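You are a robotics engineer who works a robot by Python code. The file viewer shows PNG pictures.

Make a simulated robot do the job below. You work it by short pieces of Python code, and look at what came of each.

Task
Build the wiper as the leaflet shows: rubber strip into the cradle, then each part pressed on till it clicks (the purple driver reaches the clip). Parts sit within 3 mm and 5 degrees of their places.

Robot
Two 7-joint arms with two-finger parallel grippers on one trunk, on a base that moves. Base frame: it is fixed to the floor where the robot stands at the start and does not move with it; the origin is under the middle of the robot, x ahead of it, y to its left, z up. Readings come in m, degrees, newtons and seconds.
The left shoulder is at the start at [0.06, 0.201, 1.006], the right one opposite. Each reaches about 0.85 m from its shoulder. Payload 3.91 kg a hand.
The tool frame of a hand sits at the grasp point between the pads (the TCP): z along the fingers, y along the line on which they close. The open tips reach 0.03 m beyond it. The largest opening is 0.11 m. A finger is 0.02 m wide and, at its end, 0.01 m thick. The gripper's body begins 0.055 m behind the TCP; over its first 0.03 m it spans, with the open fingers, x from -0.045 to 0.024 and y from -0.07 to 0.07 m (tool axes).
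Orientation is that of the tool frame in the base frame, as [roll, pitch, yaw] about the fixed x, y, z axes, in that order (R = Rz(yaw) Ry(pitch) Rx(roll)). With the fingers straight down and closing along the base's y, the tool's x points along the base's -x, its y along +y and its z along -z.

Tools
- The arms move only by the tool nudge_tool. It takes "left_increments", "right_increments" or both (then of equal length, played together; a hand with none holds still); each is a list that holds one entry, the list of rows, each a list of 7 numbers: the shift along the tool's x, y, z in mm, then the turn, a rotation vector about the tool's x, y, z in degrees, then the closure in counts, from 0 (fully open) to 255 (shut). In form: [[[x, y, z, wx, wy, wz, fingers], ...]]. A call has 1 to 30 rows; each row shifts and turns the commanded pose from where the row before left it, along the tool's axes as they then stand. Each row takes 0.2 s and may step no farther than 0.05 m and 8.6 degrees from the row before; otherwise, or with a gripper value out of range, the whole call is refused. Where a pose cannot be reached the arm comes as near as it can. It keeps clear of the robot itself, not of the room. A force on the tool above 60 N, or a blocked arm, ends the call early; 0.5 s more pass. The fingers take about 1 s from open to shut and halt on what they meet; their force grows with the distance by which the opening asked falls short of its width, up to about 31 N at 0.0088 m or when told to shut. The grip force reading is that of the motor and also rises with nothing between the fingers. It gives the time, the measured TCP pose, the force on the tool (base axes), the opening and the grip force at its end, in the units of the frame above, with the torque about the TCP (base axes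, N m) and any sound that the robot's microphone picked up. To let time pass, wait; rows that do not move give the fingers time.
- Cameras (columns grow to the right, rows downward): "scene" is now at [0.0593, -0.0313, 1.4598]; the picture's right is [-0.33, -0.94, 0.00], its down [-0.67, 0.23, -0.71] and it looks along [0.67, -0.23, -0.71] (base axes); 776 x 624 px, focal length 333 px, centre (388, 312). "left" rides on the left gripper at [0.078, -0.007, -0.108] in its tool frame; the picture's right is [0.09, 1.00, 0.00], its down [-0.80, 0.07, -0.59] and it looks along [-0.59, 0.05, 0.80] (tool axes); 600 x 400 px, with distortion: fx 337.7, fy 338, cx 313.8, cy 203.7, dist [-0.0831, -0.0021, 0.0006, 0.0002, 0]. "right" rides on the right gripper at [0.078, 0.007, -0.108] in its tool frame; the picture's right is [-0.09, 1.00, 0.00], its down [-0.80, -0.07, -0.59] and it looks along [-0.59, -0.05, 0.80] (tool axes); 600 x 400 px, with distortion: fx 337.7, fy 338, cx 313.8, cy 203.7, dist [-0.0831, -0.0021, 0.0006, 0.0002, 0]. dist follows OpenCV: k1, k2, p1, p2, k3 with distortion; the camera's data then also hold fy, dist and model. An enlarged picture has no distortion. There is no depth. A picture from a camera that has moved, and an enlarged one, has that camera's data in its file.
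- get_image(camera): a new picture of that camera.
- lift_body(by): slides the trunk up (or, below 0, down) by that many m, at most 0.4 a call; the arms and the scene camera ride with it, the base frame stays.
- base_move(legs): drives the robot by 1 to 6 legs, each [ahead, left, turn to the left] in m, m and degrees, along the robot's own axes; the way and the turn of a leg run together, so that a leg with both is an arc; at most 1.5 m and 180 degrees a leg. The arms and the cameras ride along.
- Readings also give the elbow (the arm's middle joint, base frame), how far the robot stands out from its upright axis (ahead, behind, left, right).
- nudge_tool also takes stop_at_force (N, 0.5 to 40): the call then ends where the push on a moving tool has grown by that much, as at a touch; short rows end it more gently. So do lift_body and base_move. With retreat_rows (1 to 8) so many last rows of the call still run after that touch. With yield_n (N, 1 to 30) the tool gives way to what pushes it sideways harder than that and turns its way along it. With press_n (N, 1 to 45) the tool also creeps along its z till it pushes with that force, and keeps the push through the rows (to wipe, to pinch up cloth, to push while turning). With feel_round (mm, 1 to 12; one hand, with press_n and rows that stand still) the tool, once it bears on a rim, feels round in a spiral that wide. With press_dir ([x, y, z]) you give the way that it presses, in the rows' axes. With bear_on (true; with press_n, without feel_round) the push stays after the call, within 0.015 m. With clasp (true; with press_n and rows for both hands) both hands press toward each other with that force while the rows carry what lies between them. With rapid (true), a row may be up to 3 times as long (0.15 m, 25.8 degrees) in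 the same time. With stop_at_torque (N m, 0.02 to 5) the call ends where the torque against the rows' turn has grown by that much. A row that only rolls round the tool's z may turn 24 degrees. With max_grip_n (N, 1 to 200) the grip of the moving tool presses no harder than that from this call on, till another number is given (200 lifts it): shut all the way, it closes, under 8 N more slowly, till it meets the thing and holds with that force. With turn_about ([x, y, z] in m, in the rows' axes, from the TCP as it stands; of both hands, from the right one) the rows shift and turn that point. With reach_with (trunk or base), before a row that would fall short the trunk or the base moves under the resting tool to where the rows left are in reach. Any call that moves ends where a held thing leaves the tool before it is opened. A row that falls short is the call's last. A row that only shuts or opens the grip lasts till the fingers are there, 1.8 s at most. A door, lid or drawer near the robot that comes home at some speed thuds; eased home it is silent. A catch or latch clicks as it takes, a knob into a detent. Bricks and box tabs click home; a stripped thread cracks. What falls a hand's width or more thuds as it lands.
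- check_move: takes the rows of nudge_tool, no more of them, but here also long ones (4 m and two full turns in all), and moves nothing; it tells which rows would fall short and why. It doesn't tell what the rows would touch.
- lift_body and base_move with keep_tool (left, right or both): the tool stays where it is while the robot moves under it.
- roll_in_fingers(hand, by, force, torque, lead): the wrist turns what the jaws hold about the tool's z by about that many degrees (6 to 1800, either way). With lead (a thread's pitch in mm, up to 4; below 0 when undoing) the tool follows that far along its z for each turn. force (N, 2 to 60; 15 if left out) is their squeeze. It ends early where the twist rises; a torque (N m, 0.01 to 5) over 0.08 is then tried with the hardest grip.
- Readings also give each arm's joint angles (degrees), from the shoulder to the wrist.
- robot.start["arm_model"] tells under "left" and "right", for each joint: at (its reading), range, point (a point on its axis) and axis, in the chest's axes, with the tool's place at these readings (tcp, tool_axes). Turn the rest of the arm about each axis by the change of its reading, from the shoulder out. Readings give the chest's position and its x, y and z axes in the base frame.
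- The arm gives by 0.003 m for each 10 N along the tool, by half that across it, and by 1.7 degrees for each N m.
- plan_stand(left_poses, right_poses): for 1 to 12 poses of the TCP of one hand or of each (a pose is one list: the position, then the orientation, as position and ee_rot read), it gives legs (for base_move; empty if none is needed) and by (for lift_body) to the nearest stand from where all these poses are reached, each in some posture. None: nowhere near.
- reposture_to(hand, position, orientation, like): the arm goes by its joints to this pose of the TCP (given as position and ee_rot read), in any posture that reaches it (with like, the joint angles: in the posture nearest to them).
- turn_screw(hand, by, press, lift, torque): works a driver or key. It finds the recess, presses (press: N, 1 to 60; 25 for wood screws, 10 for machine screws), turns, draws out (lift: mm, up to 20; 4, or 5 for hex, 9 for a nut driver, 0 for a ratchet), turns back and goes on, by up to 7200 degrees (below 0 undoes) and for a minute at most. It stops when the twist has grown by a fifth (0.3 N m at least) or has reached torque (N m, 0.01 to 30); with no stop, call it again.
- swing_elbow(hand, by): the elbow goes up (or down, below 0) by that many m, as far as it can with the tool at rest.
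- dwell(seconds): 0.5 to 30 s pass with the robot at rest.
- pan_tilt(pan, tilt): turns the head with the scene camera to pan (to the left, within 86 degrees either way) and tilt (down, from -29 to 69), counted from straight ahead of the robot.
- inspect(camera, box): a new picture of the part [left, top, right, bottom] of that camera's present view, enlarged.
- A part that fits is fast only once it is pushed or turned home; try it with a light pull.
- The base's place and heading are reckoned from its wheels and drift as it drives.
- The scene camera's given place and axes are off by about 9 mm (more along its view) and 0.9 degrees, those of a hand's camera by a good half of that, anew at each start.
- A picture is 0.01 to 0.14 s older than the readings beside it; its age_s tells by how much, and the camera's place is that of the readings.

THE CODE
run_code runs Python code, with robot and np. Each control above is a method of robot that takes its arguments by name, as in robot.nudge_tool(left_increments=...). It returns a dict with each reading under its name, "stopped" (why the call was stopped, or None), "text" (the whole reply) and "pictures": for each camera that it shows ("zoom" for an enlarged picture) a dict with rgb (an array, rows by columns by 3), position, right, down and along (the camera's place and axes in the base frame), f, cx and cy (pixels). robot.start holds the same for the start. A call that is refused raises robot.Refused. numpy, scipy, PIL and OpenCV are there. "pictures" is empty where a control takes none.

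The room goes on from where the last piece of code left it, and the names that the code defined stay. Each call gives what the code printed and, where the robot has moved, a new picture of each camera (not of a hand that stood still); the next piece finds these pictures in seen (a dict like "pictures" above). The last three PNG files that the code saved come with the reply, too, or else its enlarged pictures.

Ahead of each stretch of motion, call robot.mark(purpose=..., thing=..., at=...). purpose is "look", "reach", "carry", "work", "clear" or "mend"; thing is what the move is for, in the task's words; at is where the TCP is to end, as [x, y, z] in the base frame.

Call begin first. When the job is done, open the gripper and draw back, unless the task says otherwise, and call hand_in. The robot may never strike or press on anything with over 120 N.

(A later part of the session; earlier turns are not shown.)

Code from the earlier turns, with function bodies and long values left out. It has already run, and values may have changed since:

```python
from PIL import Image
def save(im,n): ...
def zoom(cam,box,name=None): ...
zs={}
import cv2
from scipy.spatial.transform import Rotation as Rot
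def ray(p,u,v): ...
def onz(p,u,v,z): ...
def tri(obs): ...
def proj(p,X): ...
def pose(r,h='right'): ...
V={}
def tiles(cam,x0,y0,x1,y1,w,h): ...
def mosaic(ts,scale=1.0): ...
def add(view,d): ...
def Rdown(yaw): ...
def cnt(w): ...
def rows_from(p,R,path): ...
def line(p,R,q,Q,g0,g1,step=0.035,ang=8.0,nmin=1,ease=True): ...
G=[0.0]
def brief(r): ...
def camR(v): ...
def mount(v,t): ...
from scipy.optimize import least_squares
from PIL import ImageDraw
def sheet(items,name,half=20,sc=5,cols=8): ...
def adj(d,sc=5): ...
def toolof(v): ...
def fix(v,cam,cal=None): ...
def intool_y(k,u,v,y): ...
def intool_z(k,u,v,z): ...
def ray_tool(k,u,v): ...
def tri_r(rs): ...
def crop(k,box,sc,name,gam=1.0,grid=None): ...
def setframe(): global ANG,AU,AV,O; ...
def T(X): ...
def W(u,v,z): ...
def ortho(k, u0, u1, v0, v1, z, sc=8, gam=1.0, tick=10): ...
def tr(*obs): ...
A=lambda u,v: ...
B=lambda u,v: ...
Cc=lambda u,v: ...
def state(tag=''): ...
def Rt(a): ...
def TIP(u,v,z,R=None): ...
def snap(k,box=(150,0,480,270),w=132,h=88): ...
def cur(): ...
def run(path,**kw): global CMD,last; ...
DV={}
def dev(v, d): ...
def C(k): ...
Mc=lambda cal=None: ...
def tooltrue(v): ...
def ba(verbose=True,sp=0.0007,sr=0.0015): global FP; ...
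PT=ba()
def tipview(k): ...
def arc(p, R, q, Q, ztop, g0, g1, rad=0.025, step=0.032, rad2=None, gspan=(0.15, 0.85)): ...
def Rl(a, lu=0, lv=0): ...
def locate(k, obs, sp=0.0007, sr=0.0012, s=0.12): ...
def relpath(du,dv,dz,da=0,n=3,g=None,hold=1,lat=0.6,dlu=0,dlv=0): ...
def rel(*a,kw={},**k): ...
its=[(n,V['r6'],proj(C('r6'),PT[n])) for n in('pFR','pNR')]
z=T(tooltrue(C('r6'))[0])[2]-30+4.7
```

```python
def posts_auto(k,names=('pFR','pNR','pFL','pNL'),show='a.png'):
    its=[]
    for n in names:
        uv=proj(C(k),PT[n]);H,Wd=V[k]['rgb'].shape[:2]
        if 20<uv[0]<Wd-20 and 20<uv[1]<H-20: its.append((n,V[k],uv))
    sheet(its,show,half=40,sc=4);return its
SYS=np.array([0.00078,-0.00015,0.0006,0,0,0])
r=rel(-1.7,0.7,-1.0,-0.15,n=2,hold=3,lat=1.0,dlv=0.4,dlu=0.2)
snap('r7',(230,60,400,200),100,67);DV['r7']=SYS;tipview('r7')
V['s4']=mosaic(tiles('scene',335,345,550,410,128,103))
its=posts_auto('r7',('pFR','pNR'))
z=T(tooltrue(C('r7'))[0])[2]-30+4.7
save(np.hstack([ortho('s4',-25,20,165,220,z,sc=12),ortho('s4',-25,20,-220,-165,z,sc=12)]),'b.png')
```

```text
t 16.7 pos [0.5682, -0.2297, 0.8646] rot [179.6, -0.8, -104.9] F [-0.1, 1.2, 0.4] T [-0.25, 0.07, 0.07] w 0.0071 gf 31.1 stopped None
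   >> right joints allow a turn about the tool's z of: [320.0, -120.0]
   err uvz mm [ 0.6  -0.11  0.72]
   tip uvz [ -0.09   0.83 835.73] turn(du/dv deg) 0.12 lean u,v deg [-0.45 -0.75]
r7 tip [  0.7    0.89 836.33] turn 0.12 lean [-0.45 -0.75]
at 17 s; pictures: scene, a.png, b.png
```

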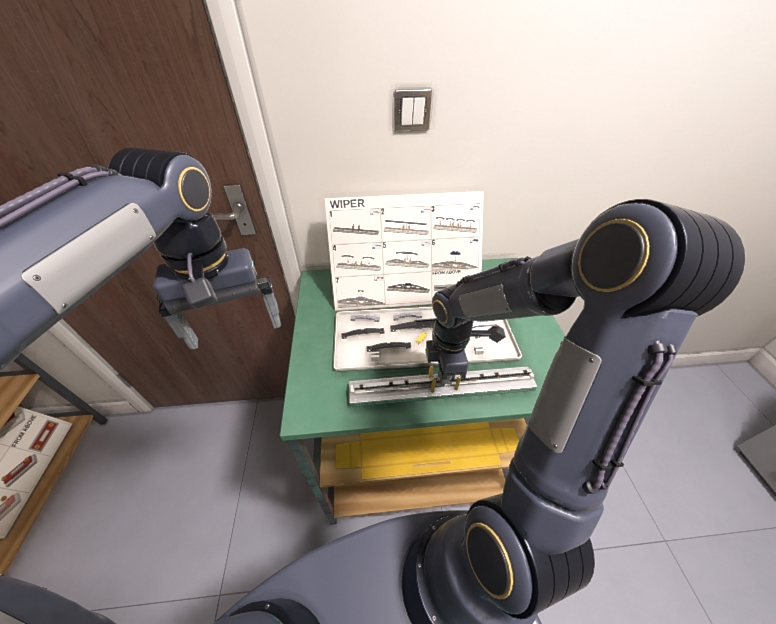

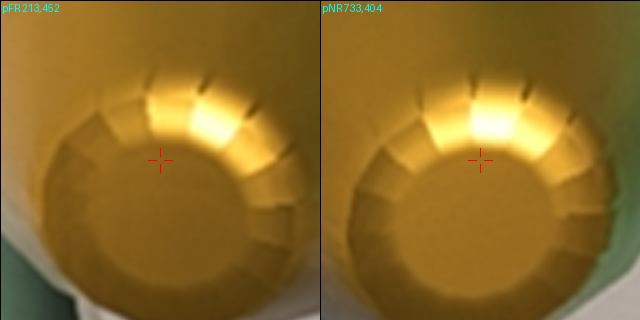

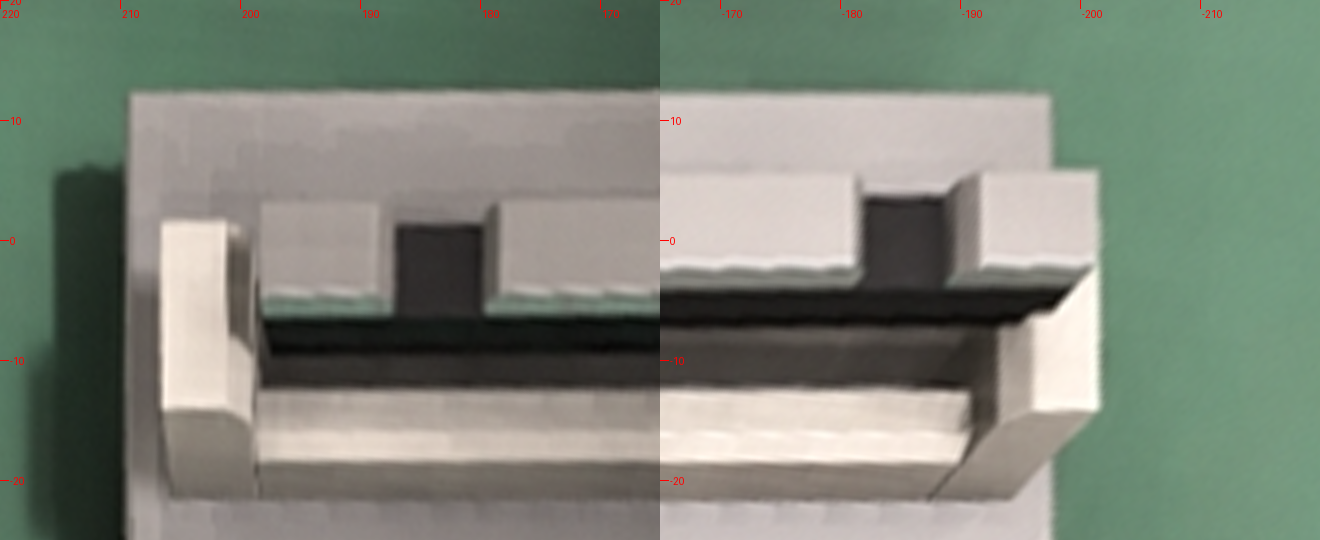

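```python
locate('r7',[(PT['pFR'],its[0][2]+np.array([8,55])/4),(PT['pNR'],its[1][2]+np.array([-2,60])/4)])
r=rel(-0.3,1.1,0,0,n=2,hold=2,lat=1.0)
def check_strip(k,s):
    global its
    snap(k,(230,60,400,200),100,67);DV[k]=SYS;tipview(k)
    V[s]=mosaic(tiles('scene',335,345,550,410,128,103))
    its=posts_auto(k,('pFR','pNR'))
    z=T(tooltrue(C(k))[0])[2]-30+4.7
    save(np.hstack([ortho(s,-25,20,165,220,z,sc=12),ortho(s,-25,20,-220,-165,z,sc=12)]),'b.png')
check_strip('r8','s5')
```

```text
r7 dev [ 0.51 -0.87  0.27] [-0.02 -0.01 -0.  ] res [-0.06  0.03  0.04 -0.04]
r7 tip [  0.66   0.09 835.99] turn 0.12 lean [-0.43 -0.77]
t 17.6 pos [0.5661, -0.2275, 0.8653] rot [179.6, -0.2, -105.1] F [-0.4, -1.1, -0.3] T [0.01, 0.03, -0.03] w 0.0071 gf 30.9 stopped None
   >> right joints allow a turn about the tool's z of: [320.0, -120.0]
   err uvz mm [-0.25  0.47 -0.45]
   tip uvz [ -0.64   2.4  835.28] turn(du/dv deg) 0.14 lean u,v deg [-0.4 -0.2]
r8 tip [  0.15   2.46 835.88] turn 0.14 lean [-0.4 -0.2]
at 18 s; pictures: scene, a.png, b.png
```

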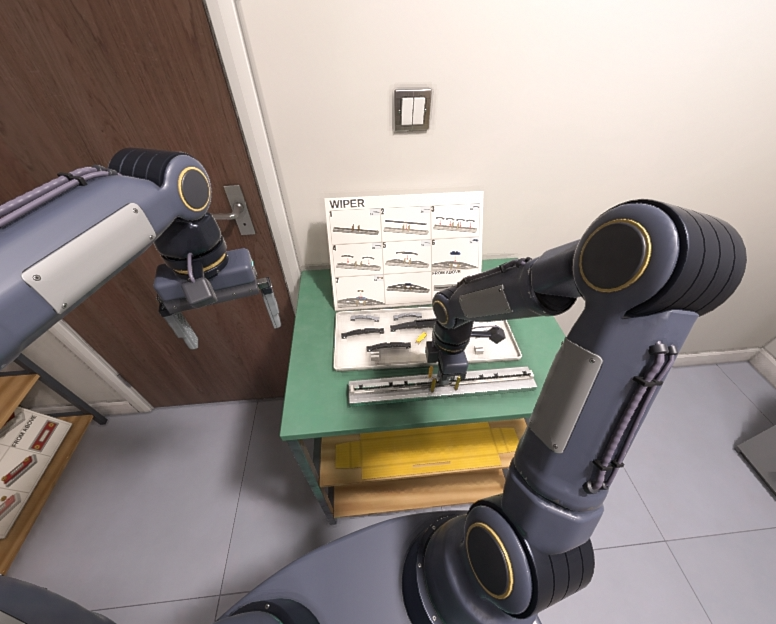

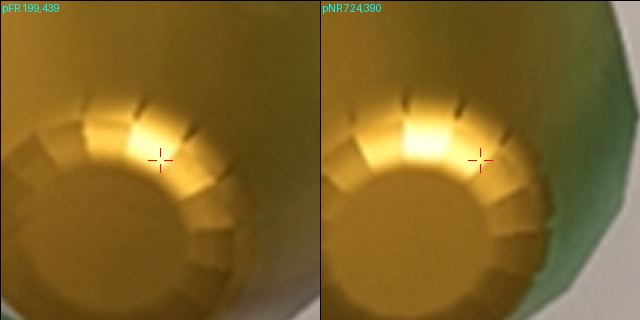

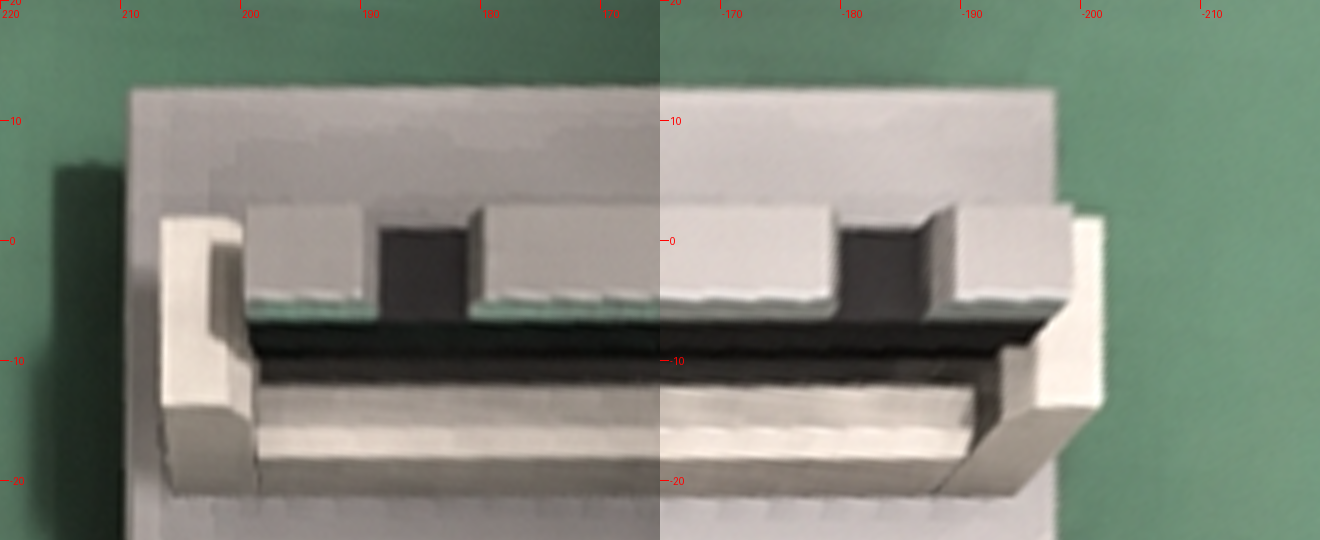

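```python
locate('r8',[(PT['pFR'],its[0][2]+np.array([-50,75])/4),(PT['pNR'],its[1][2]+np.array([-72,82])/4)])
p,R=tooltrue(C('r8'));t=T(p+R[:,2]*.03)
r=rel(-t[0]*0.8,-0.3,-13,-0.1,n=8,hold=0,lat=0.25,kw=dict(stop_at_force=6))
check_strip('r9','s6')
```

```text
r8 dev [-0.5  -0.92  0.45] [-0.01  0.    0.01] res [-0.09  0.03  0.09 -0.05]
r8 tip [ -0.9    1.35 835.71] turn 0.13 lean [-0.4  -0.22]
t 19.5 pos [0.5683, -0.2285, 0.859] rot [179.7, 0.0, -104.9] F [-0.9, -3.2, 0.5] T [-0.01, 0.02, 0.03] w 0.0071 gf 31.0 stopped stopped in row 7 (right hand): the force on the tool changed by as much as was asked; the commanded pose now lies on the row's line, as far along as the tool got
   >> right joints allow a turn about the tool's z of: [320.0, -120.0] | stopped in row 7 (right hand): the force on the tool changed by as much as was asked; the commanded pose now lies on the row's line, as far along as the tool got
   err uvz mm [-1.21 -1.1   6.91]
   tip uvz [ -1.13   1.   829.19] turn(du/dv deg) 0.23 lean u,v deg [-0.33 -0.05]
r9 tip [ -0.34   1.06 829.79] turn 0.23 lean [-0.33 -0.05]
at 19 s; pictures: scene, right, a.png, b.png
```

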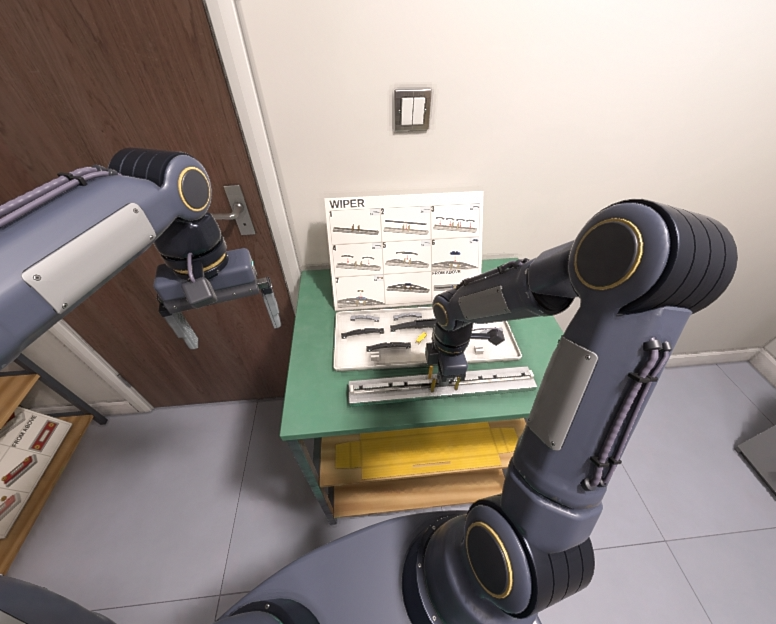

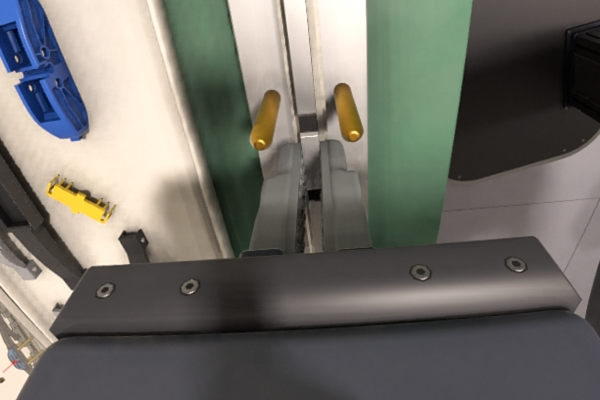

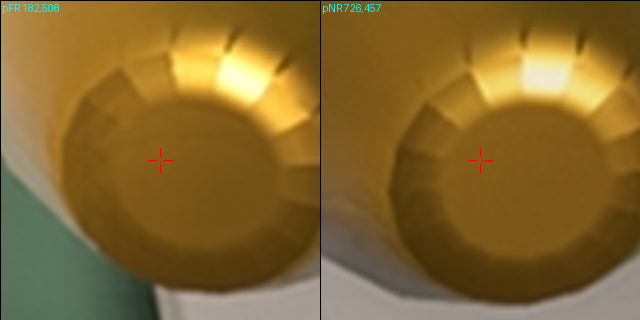

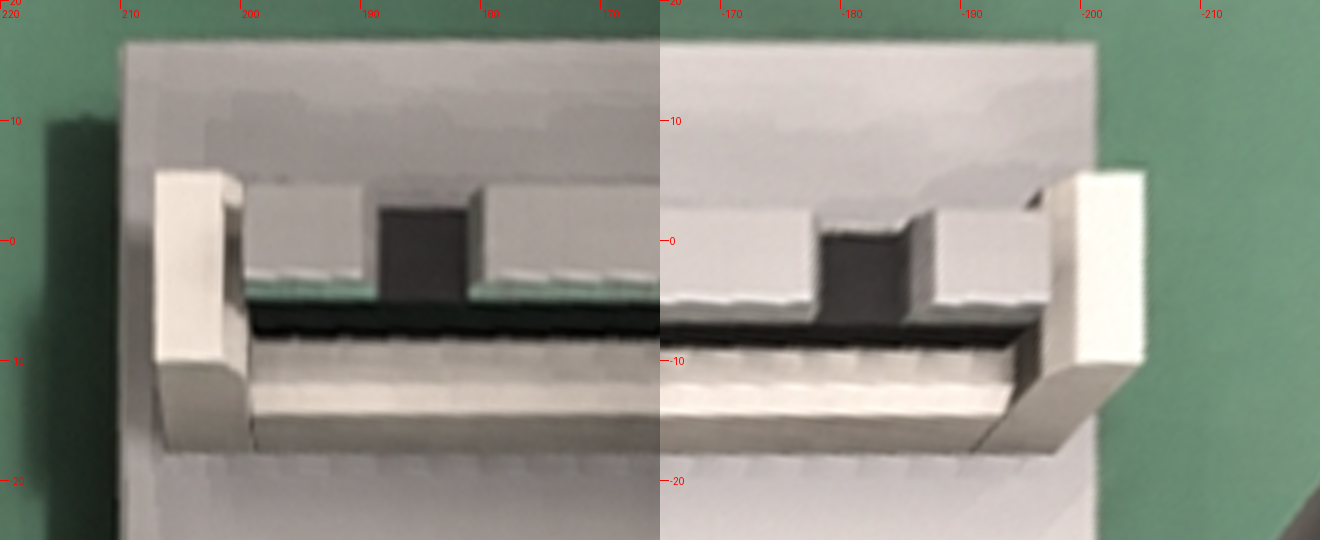

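```python
r=rel(0,-0.9,-8,-0.1,n=8,hold=0,lat=0.25,dlv=-0.15,kw=dict(stop_at_force=10))
check_strip('r10','s7')
```

```text
t 21.4 pos [0.5679, -0.2275, 0.8569] rot [179.8, -0.5, -104.7] F [-0.1, 0.2, -0.8] T [0.0, 0.01, -0.03] w 0.0071 gf 31.2 stopped stopped in row 7 (right hand): the force on the tool changed by as much as was asked; the commanded pose now lies on the row's line, as far along as the tool got
   >> right joints allow a turn about the tool's z of: [320.0, -120.0] | stopped in row 7 (right hand): the force on the tool changed by as much as was asked; the commanded pose now lies on the row's line, as far along as the tool got
   err uvz mm [0.84 1.29 4.2 ]
   tip uvz [ -0.29   1.39 825.39] turn(du/dv deg) -0.09 lean u,v deg [-0.21 -0.65]
r10 tip [  0.5    1.44 825.99] turn -0.09 lean [-0.21 -0.65]
at 21 s; pictures: scene, a.png, b.png
```

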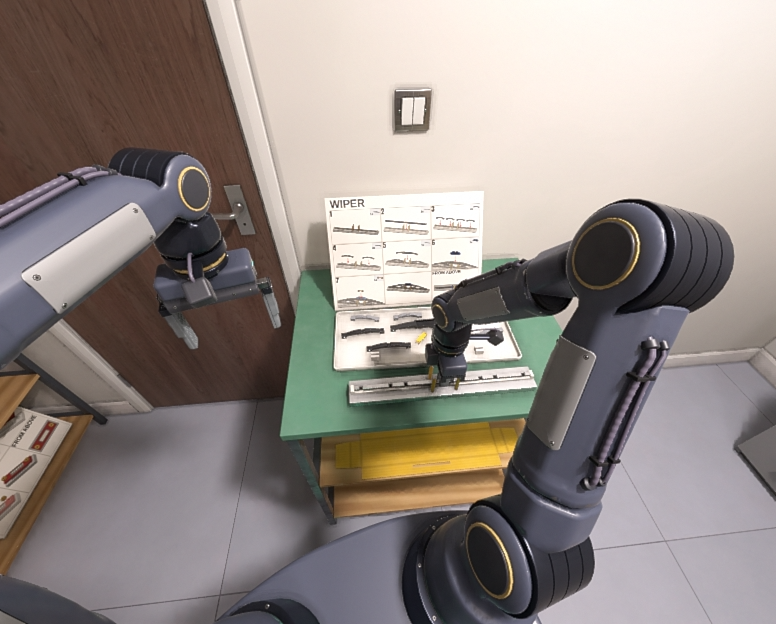

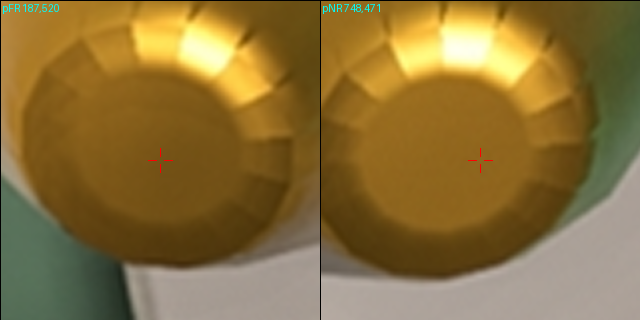

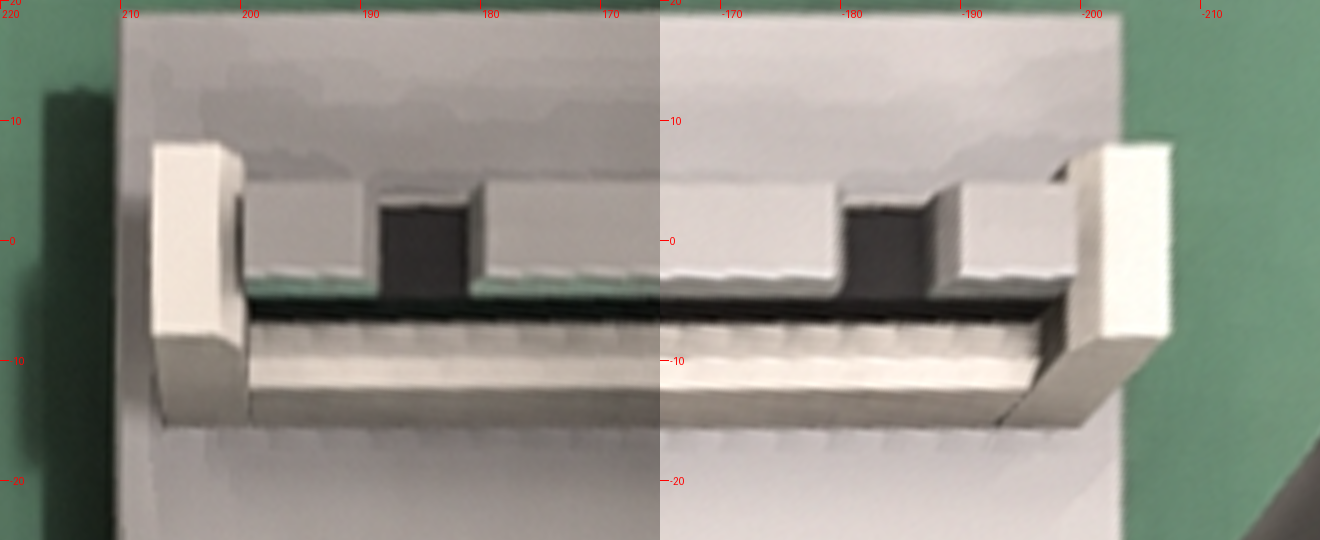

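```python
def elev(k,u,v0,v1,z0,z1,sc=14,slope=0,vc=0,gam=1.0):
    # picture on the upright plane u + slope*(v-vc); left = +v, up = +z
    v=C(k) if isinstance(k,str) else k
    H=int((z1-z0)*sc);Wd=int((v1-v0)*sc);zz=z1-(np.arange(H)+0.5)/sc;vv=v1-(np.arange(Wd)+0.5)/sc
    X=O+((u+slope*(vv-vc))[None,:,None]*AU+vv[None,:,None]*AV+zz[:,None,None]*np.array([0,0,1.]))/1000-v['position']
    dz=X@v['along'];mx=v['cx']+v['f']*(X@v['right'])/dz-0.5;my=v['cy']+v['f']*(X@v['down'])/dz-0.5
    im=cv2.remap(v['rgb'],mx.astype(np.float32),my.astype(np.float32),cv2.INTER_CUBIC);im=Image.fromarray((255*(im/255.)**gam).astype(np.uint8));d=ImageDraw.Draw(im)
    for a in range(int(np.ceil(v0/10))*10,int(v1)+1,10):
        x=(v1-a)*sc;d.line([x,0,x,8],fill=(255,0,0));d.text((x+2,8),str(a),fill=(255,0,0))
    for a in range(int(np.ceil(z0/5))*5,int(z1)+1,5):
        y=(z1-a)*sc;d.line([0,y,8,y],fill=(255,0,0));d.text((10,y-5),str(a),fill=(255,0,0))
    return np.array(im)
save(np.vstack([ortho(k,208,240,0,100,813,sc=14) for k in('r1','r2','r3','s1')]),'a.png')
save(np.vstack([elev(k,219.5,0,100,798,830,slope=-0.03,vc=49) for k in('r1','r3','s1')]),'b.png')
crop('r3',(380,560,720,980),3,'c.png')
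```

```text
at 21 s; pictures: a.png, b.png, c.png
```

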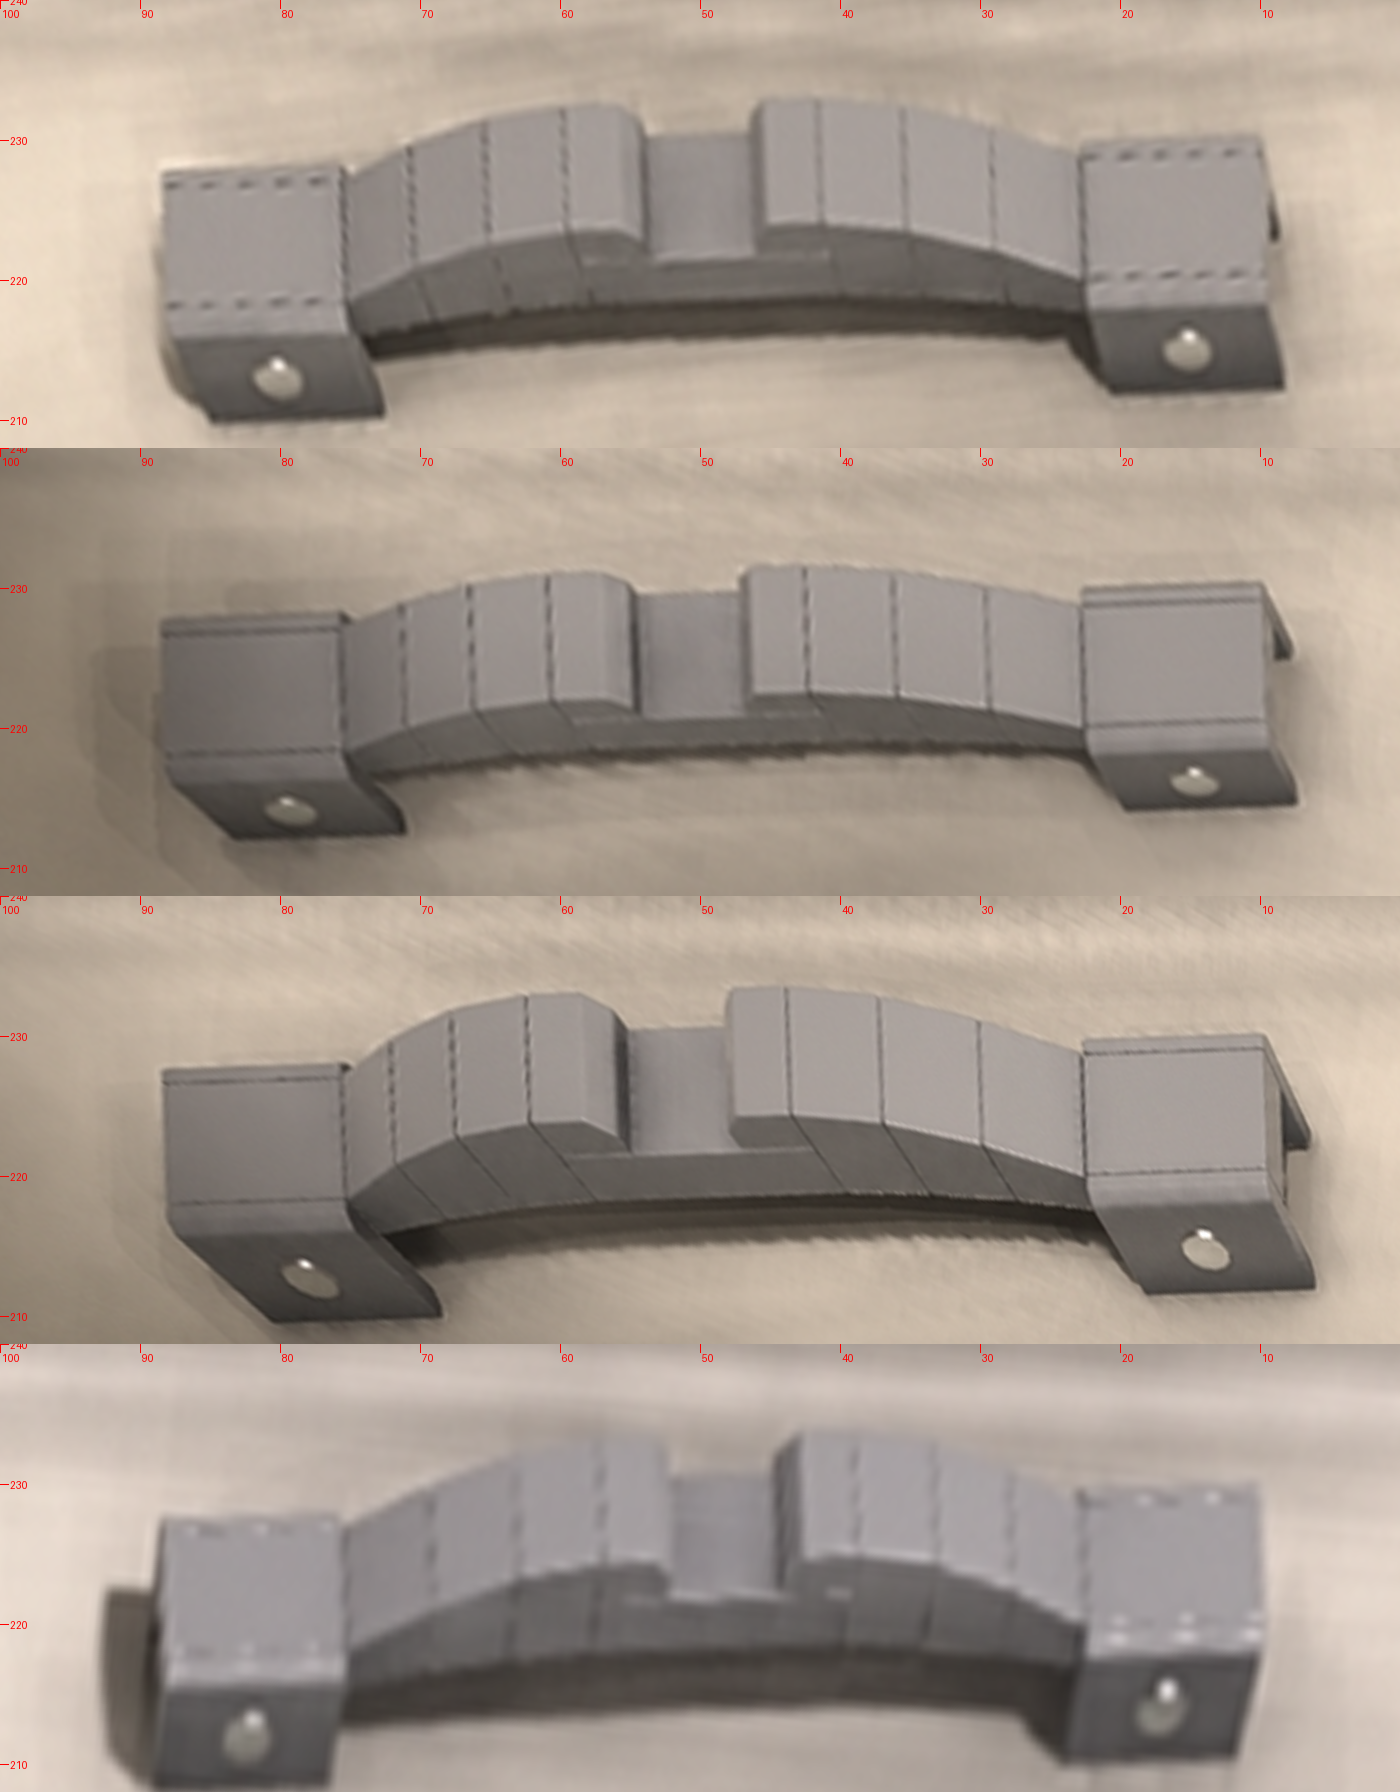

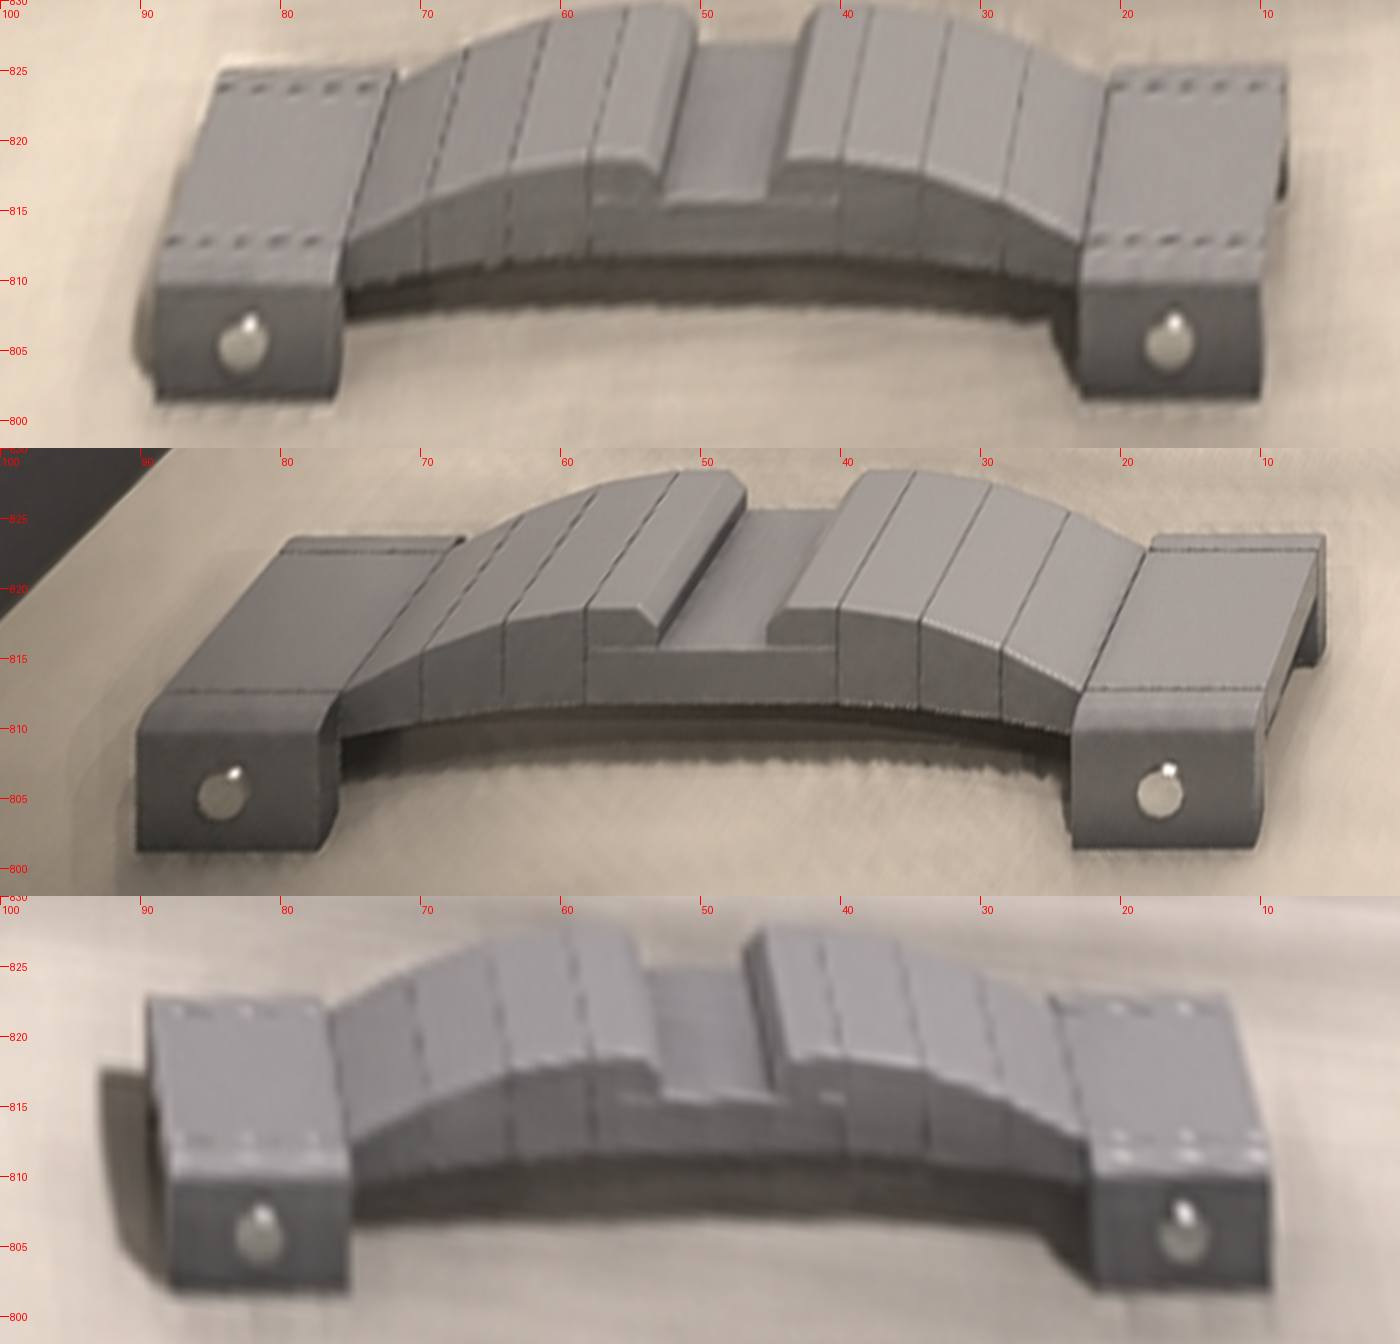

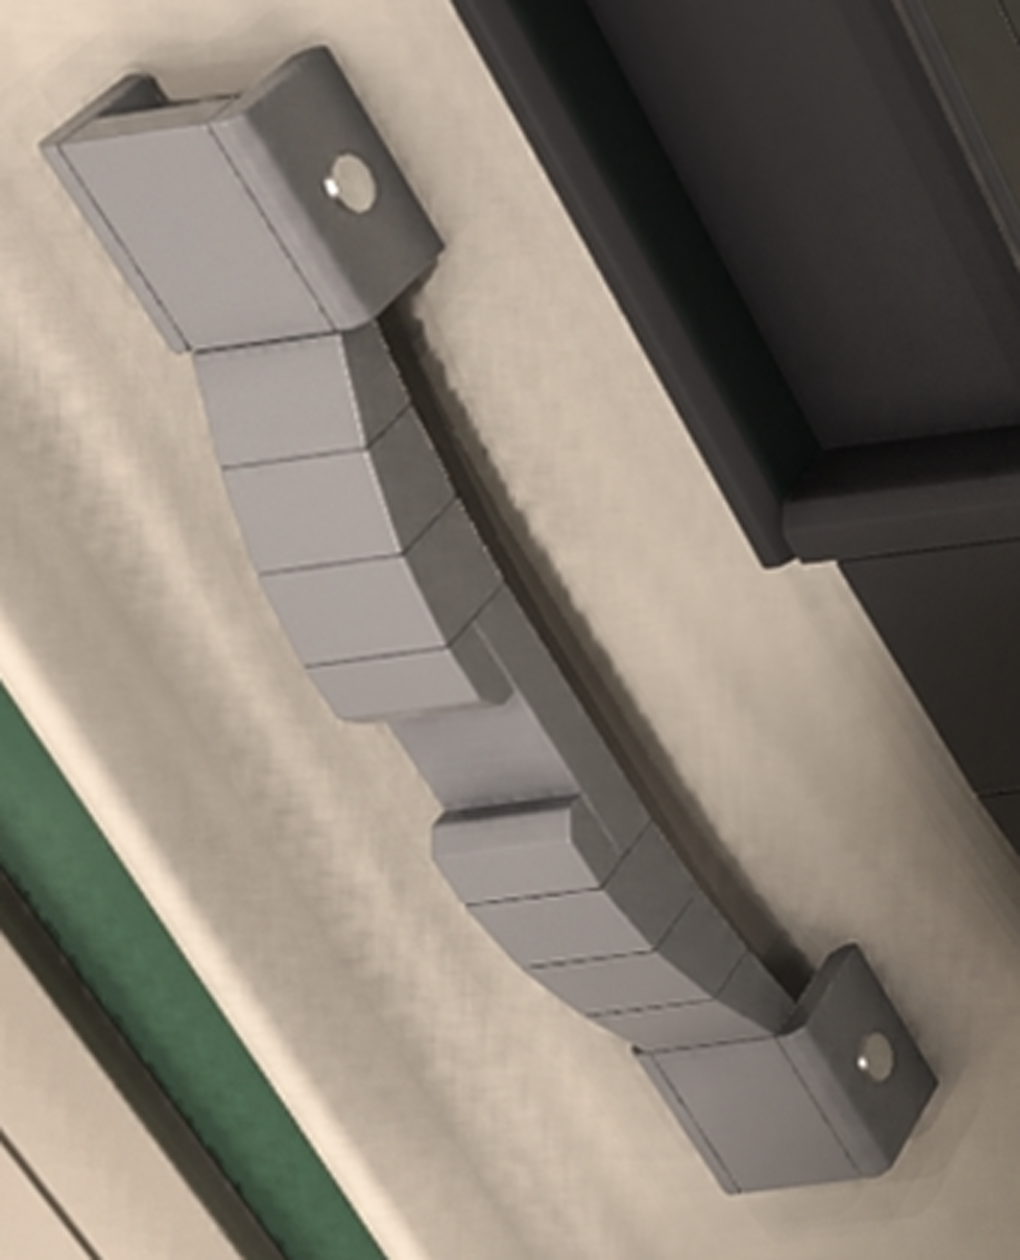

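```python
save(np.vstack([ortho(k,60,280,-240,250,813,sc=3.6,tick=20) for k in('r1','s1')]),'a.png')
V['s0R']=zs['sR']
# driver: upright, so fit its axis from the holder
for uv in [(1050,68),(1031,172),(1021,187),(1016,229),(992,196),(1047,193),(994,230),(1040,228)]:
    print(uv,[T(onz(C('s1'),*uv,z/1000)).round(1).tolist() for z in(804,825,835,880,890,900)])
crop('s1',(950,40,1120,260),5,'b.png')
```

```text
(1050, 68) [[305.9, -235.5, 804.0], [283.9, -223.1, 825.0], [273.4, -217.2, 835.0], [226.2, -190.5, 880.0], [215.8, -184.6, 890.0], [205.3, -178.7, 900.0]]
(1031, 172) [[236.5, -203.2, 804.0], [216.7, -191.8, 825.0], [207.2, -186.3, 835.0], [164.7, -161.9, 880.0], [155.3, -156.4, 890.0], [145.8, -151.0, 900.0]]
(1021, 187) [[227.4, -195.5, 804.0], [207.9, -184.3, 825.0], [198.5, -179.0, 835.0], [156.6, -155.0, 880.0], [147.3, -149.7, 890.0], [138.0, -144.4, 900.0]]
(1016, 229) [[201.6, -184.8, 804.0], [182.8, -173.9, 825.0], [173.9, -168.8, 835.0], [133.7, -145.5, 880.0], [124.8, -140.4, 890.0], [115.9, -135.2, 900.0]]
(992, 196) [[223.0, -180.3, 804.0], [203.6, -169.6, 825.0], [194.4, -164.5, 835.0], [152.8, -141.6, 880.0], [143.5, -136.5, 890.0], [134.3, -131.4, 900.0]]
(1047, 193) [[222.5, -206.2, 804.0], [203.1, -194.7, 825.0], [193.8, -189.2, 835.0], [152.3, -164.5, 880.0], [143.0, -159.1, 890.0], [133.8, -153.6, 900.0]]
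(994, 230) [[201.9, -174.6, 804.0], [183.2, -164.1, 825.0], [174.3, -159.1, 835.0], [134.1, -136.5, 880.0], [125.1, -131.5, 890.0], [116.2, -126.5, 900.0]]
(1040, 228) [[201.1, -195.8, 804.0], [182.4, -184.7, 825.0], [173.5, -179.3, 835.0], [133.3, -155.3, 880.0], [124.4, -150.0, 890.0], [115.5, -144.7, 900.0]]
at 21 s; pictures: a.png, b.png
```

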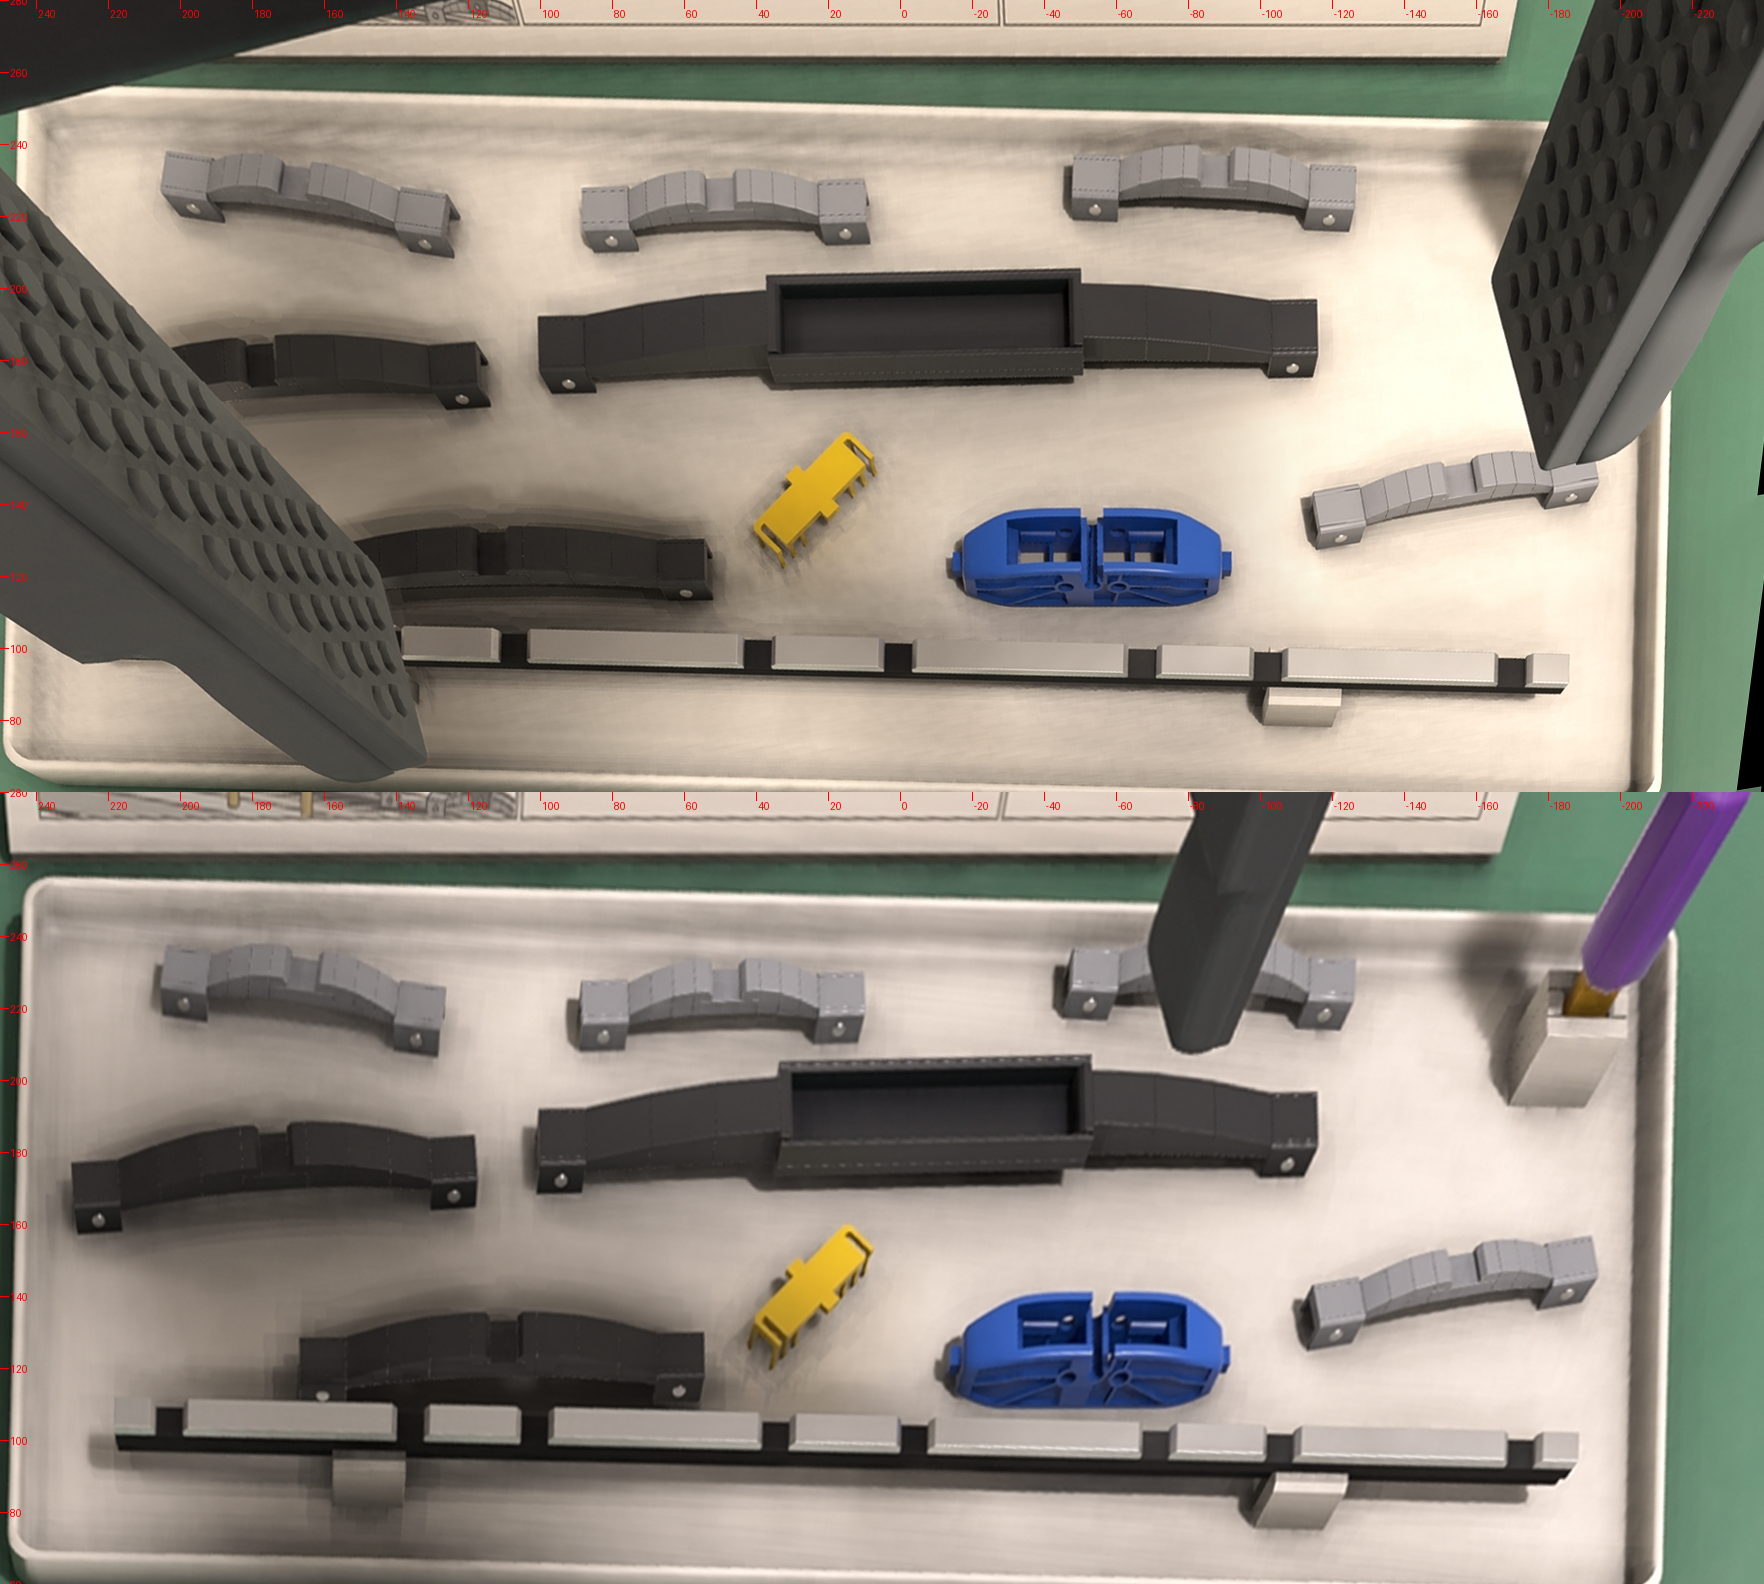

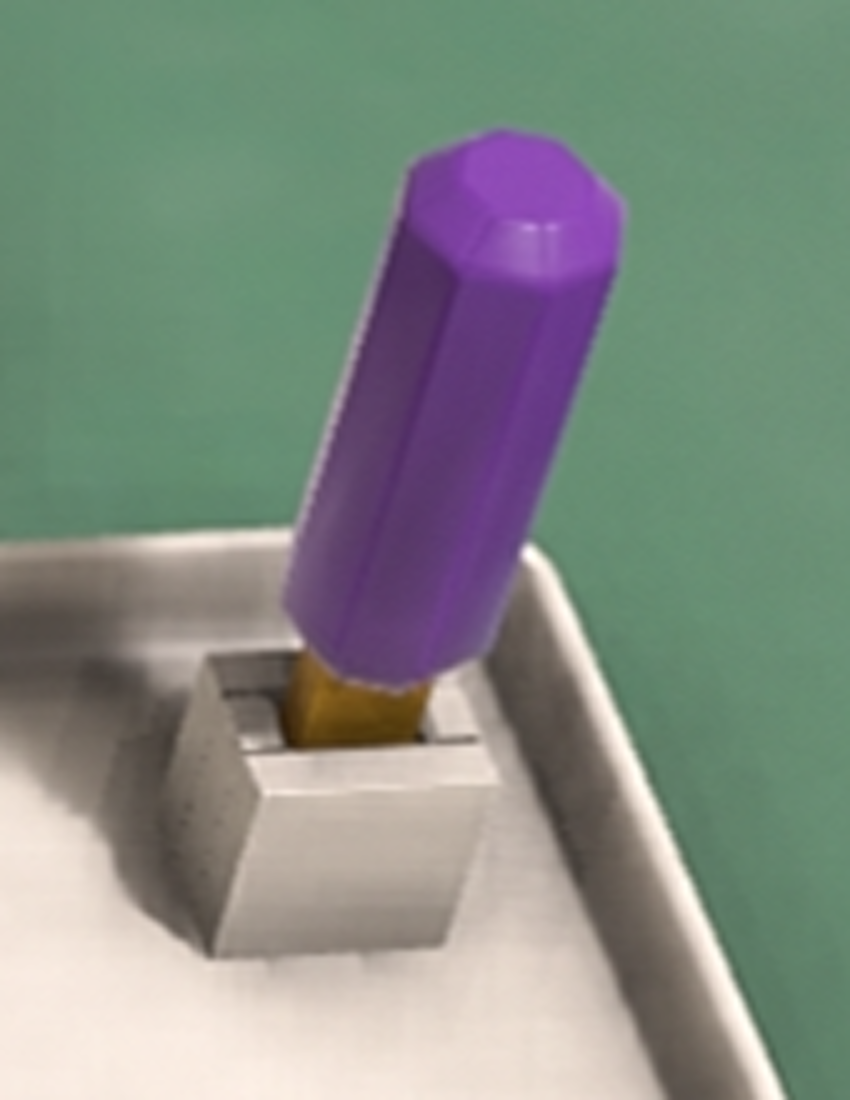

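```python
def tipz(): 
    p,R=cur();return T(p+R[:,2]*.03)
def release_and_go(q,Q,ztip,wopen,wnext,rad=0.025,rad2=0.03,nopen=2,step=0.034):
    p,R=cur();g=cnt(wopen)
    path=[(p,R,g)]*nopen+arc(p,R,q,Q,ztip/1000+0.03,g,cnt(wnext),rad=rad,rad2=rad2,step=step);path.append(path[-1])
    return run(path)
robot.mark(purpose='clear',thing='rubber strip',at=list(TIP(0,0,880)))
p,R=cur();r=run([(p,R,cnt(0.018))])
robot.mark(purpose='reach',thing='grey yoke',at=list(TIP(223.75,49.1,811.5)))
r=release_and_go(TIP(223.75,49.1,826),Rt(-1.92),890,0.018,0.02,nopen=0,rad=0.02,rad2=0.04)
snap('r11',(220,0,400,260),120,80);DV['r11']=SYS*0.5;tipview('r11')
V['s8']=mosaic(tiles('scene',335,345,550,410,128,103))
save(ortho('r11',200,255,-10,100,812.7,sc=12),'a.png');save(V['s8']['rgb'],'b.png')
save(np.hstack([ortho('s8',-25,20,165,220,830.7,sc=12),ortho('s8',-25,20,-220,-165,830.7,sc=12)]),'c.png')
```

```text
t 22.1 pos [0.5684, -0.2286, 0.8562] rot [179.7, -0.5, -104.7] F [0.1, 0.4, -0.3] T [-0.01, 0.02, -0.01] w 0.018 gf 0.1 stopped None
   >> right joints allow a turn about the tool's z of: [320.0, -120.0]
   err uvz mm [ 0.42 -0.31  0.92]
   tip uvz [  0.12   1.08 826.32] turn(du/dv deg) 0.04 lean u,v deg [-0.25 -0.56]
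t 25.3 pos [0.797, -0.2391, 0.8571] rot [179.8, -0.2, -102.6] F [-0.6, 0.4, 0.2] T [0.01, 0.0, 0.03] w 0.0202 gf 0.1 stopped None
   >> right joints allow a turn about the tool's z of: [280.0, -110.0]
   err uvz mm [1.16 0.91 1.99]
   tip uvz [224.91  50.01 827.99] turn(du/dv deg) -2.07 lean u,v deg [ 0.01 -0.15]
r11 tip [225.31  50.03 828.29] turn -2.07 lean [ 0.01 -0.15]
at 25 s; pictures: scene, right, a.png, b.png, c.png
```

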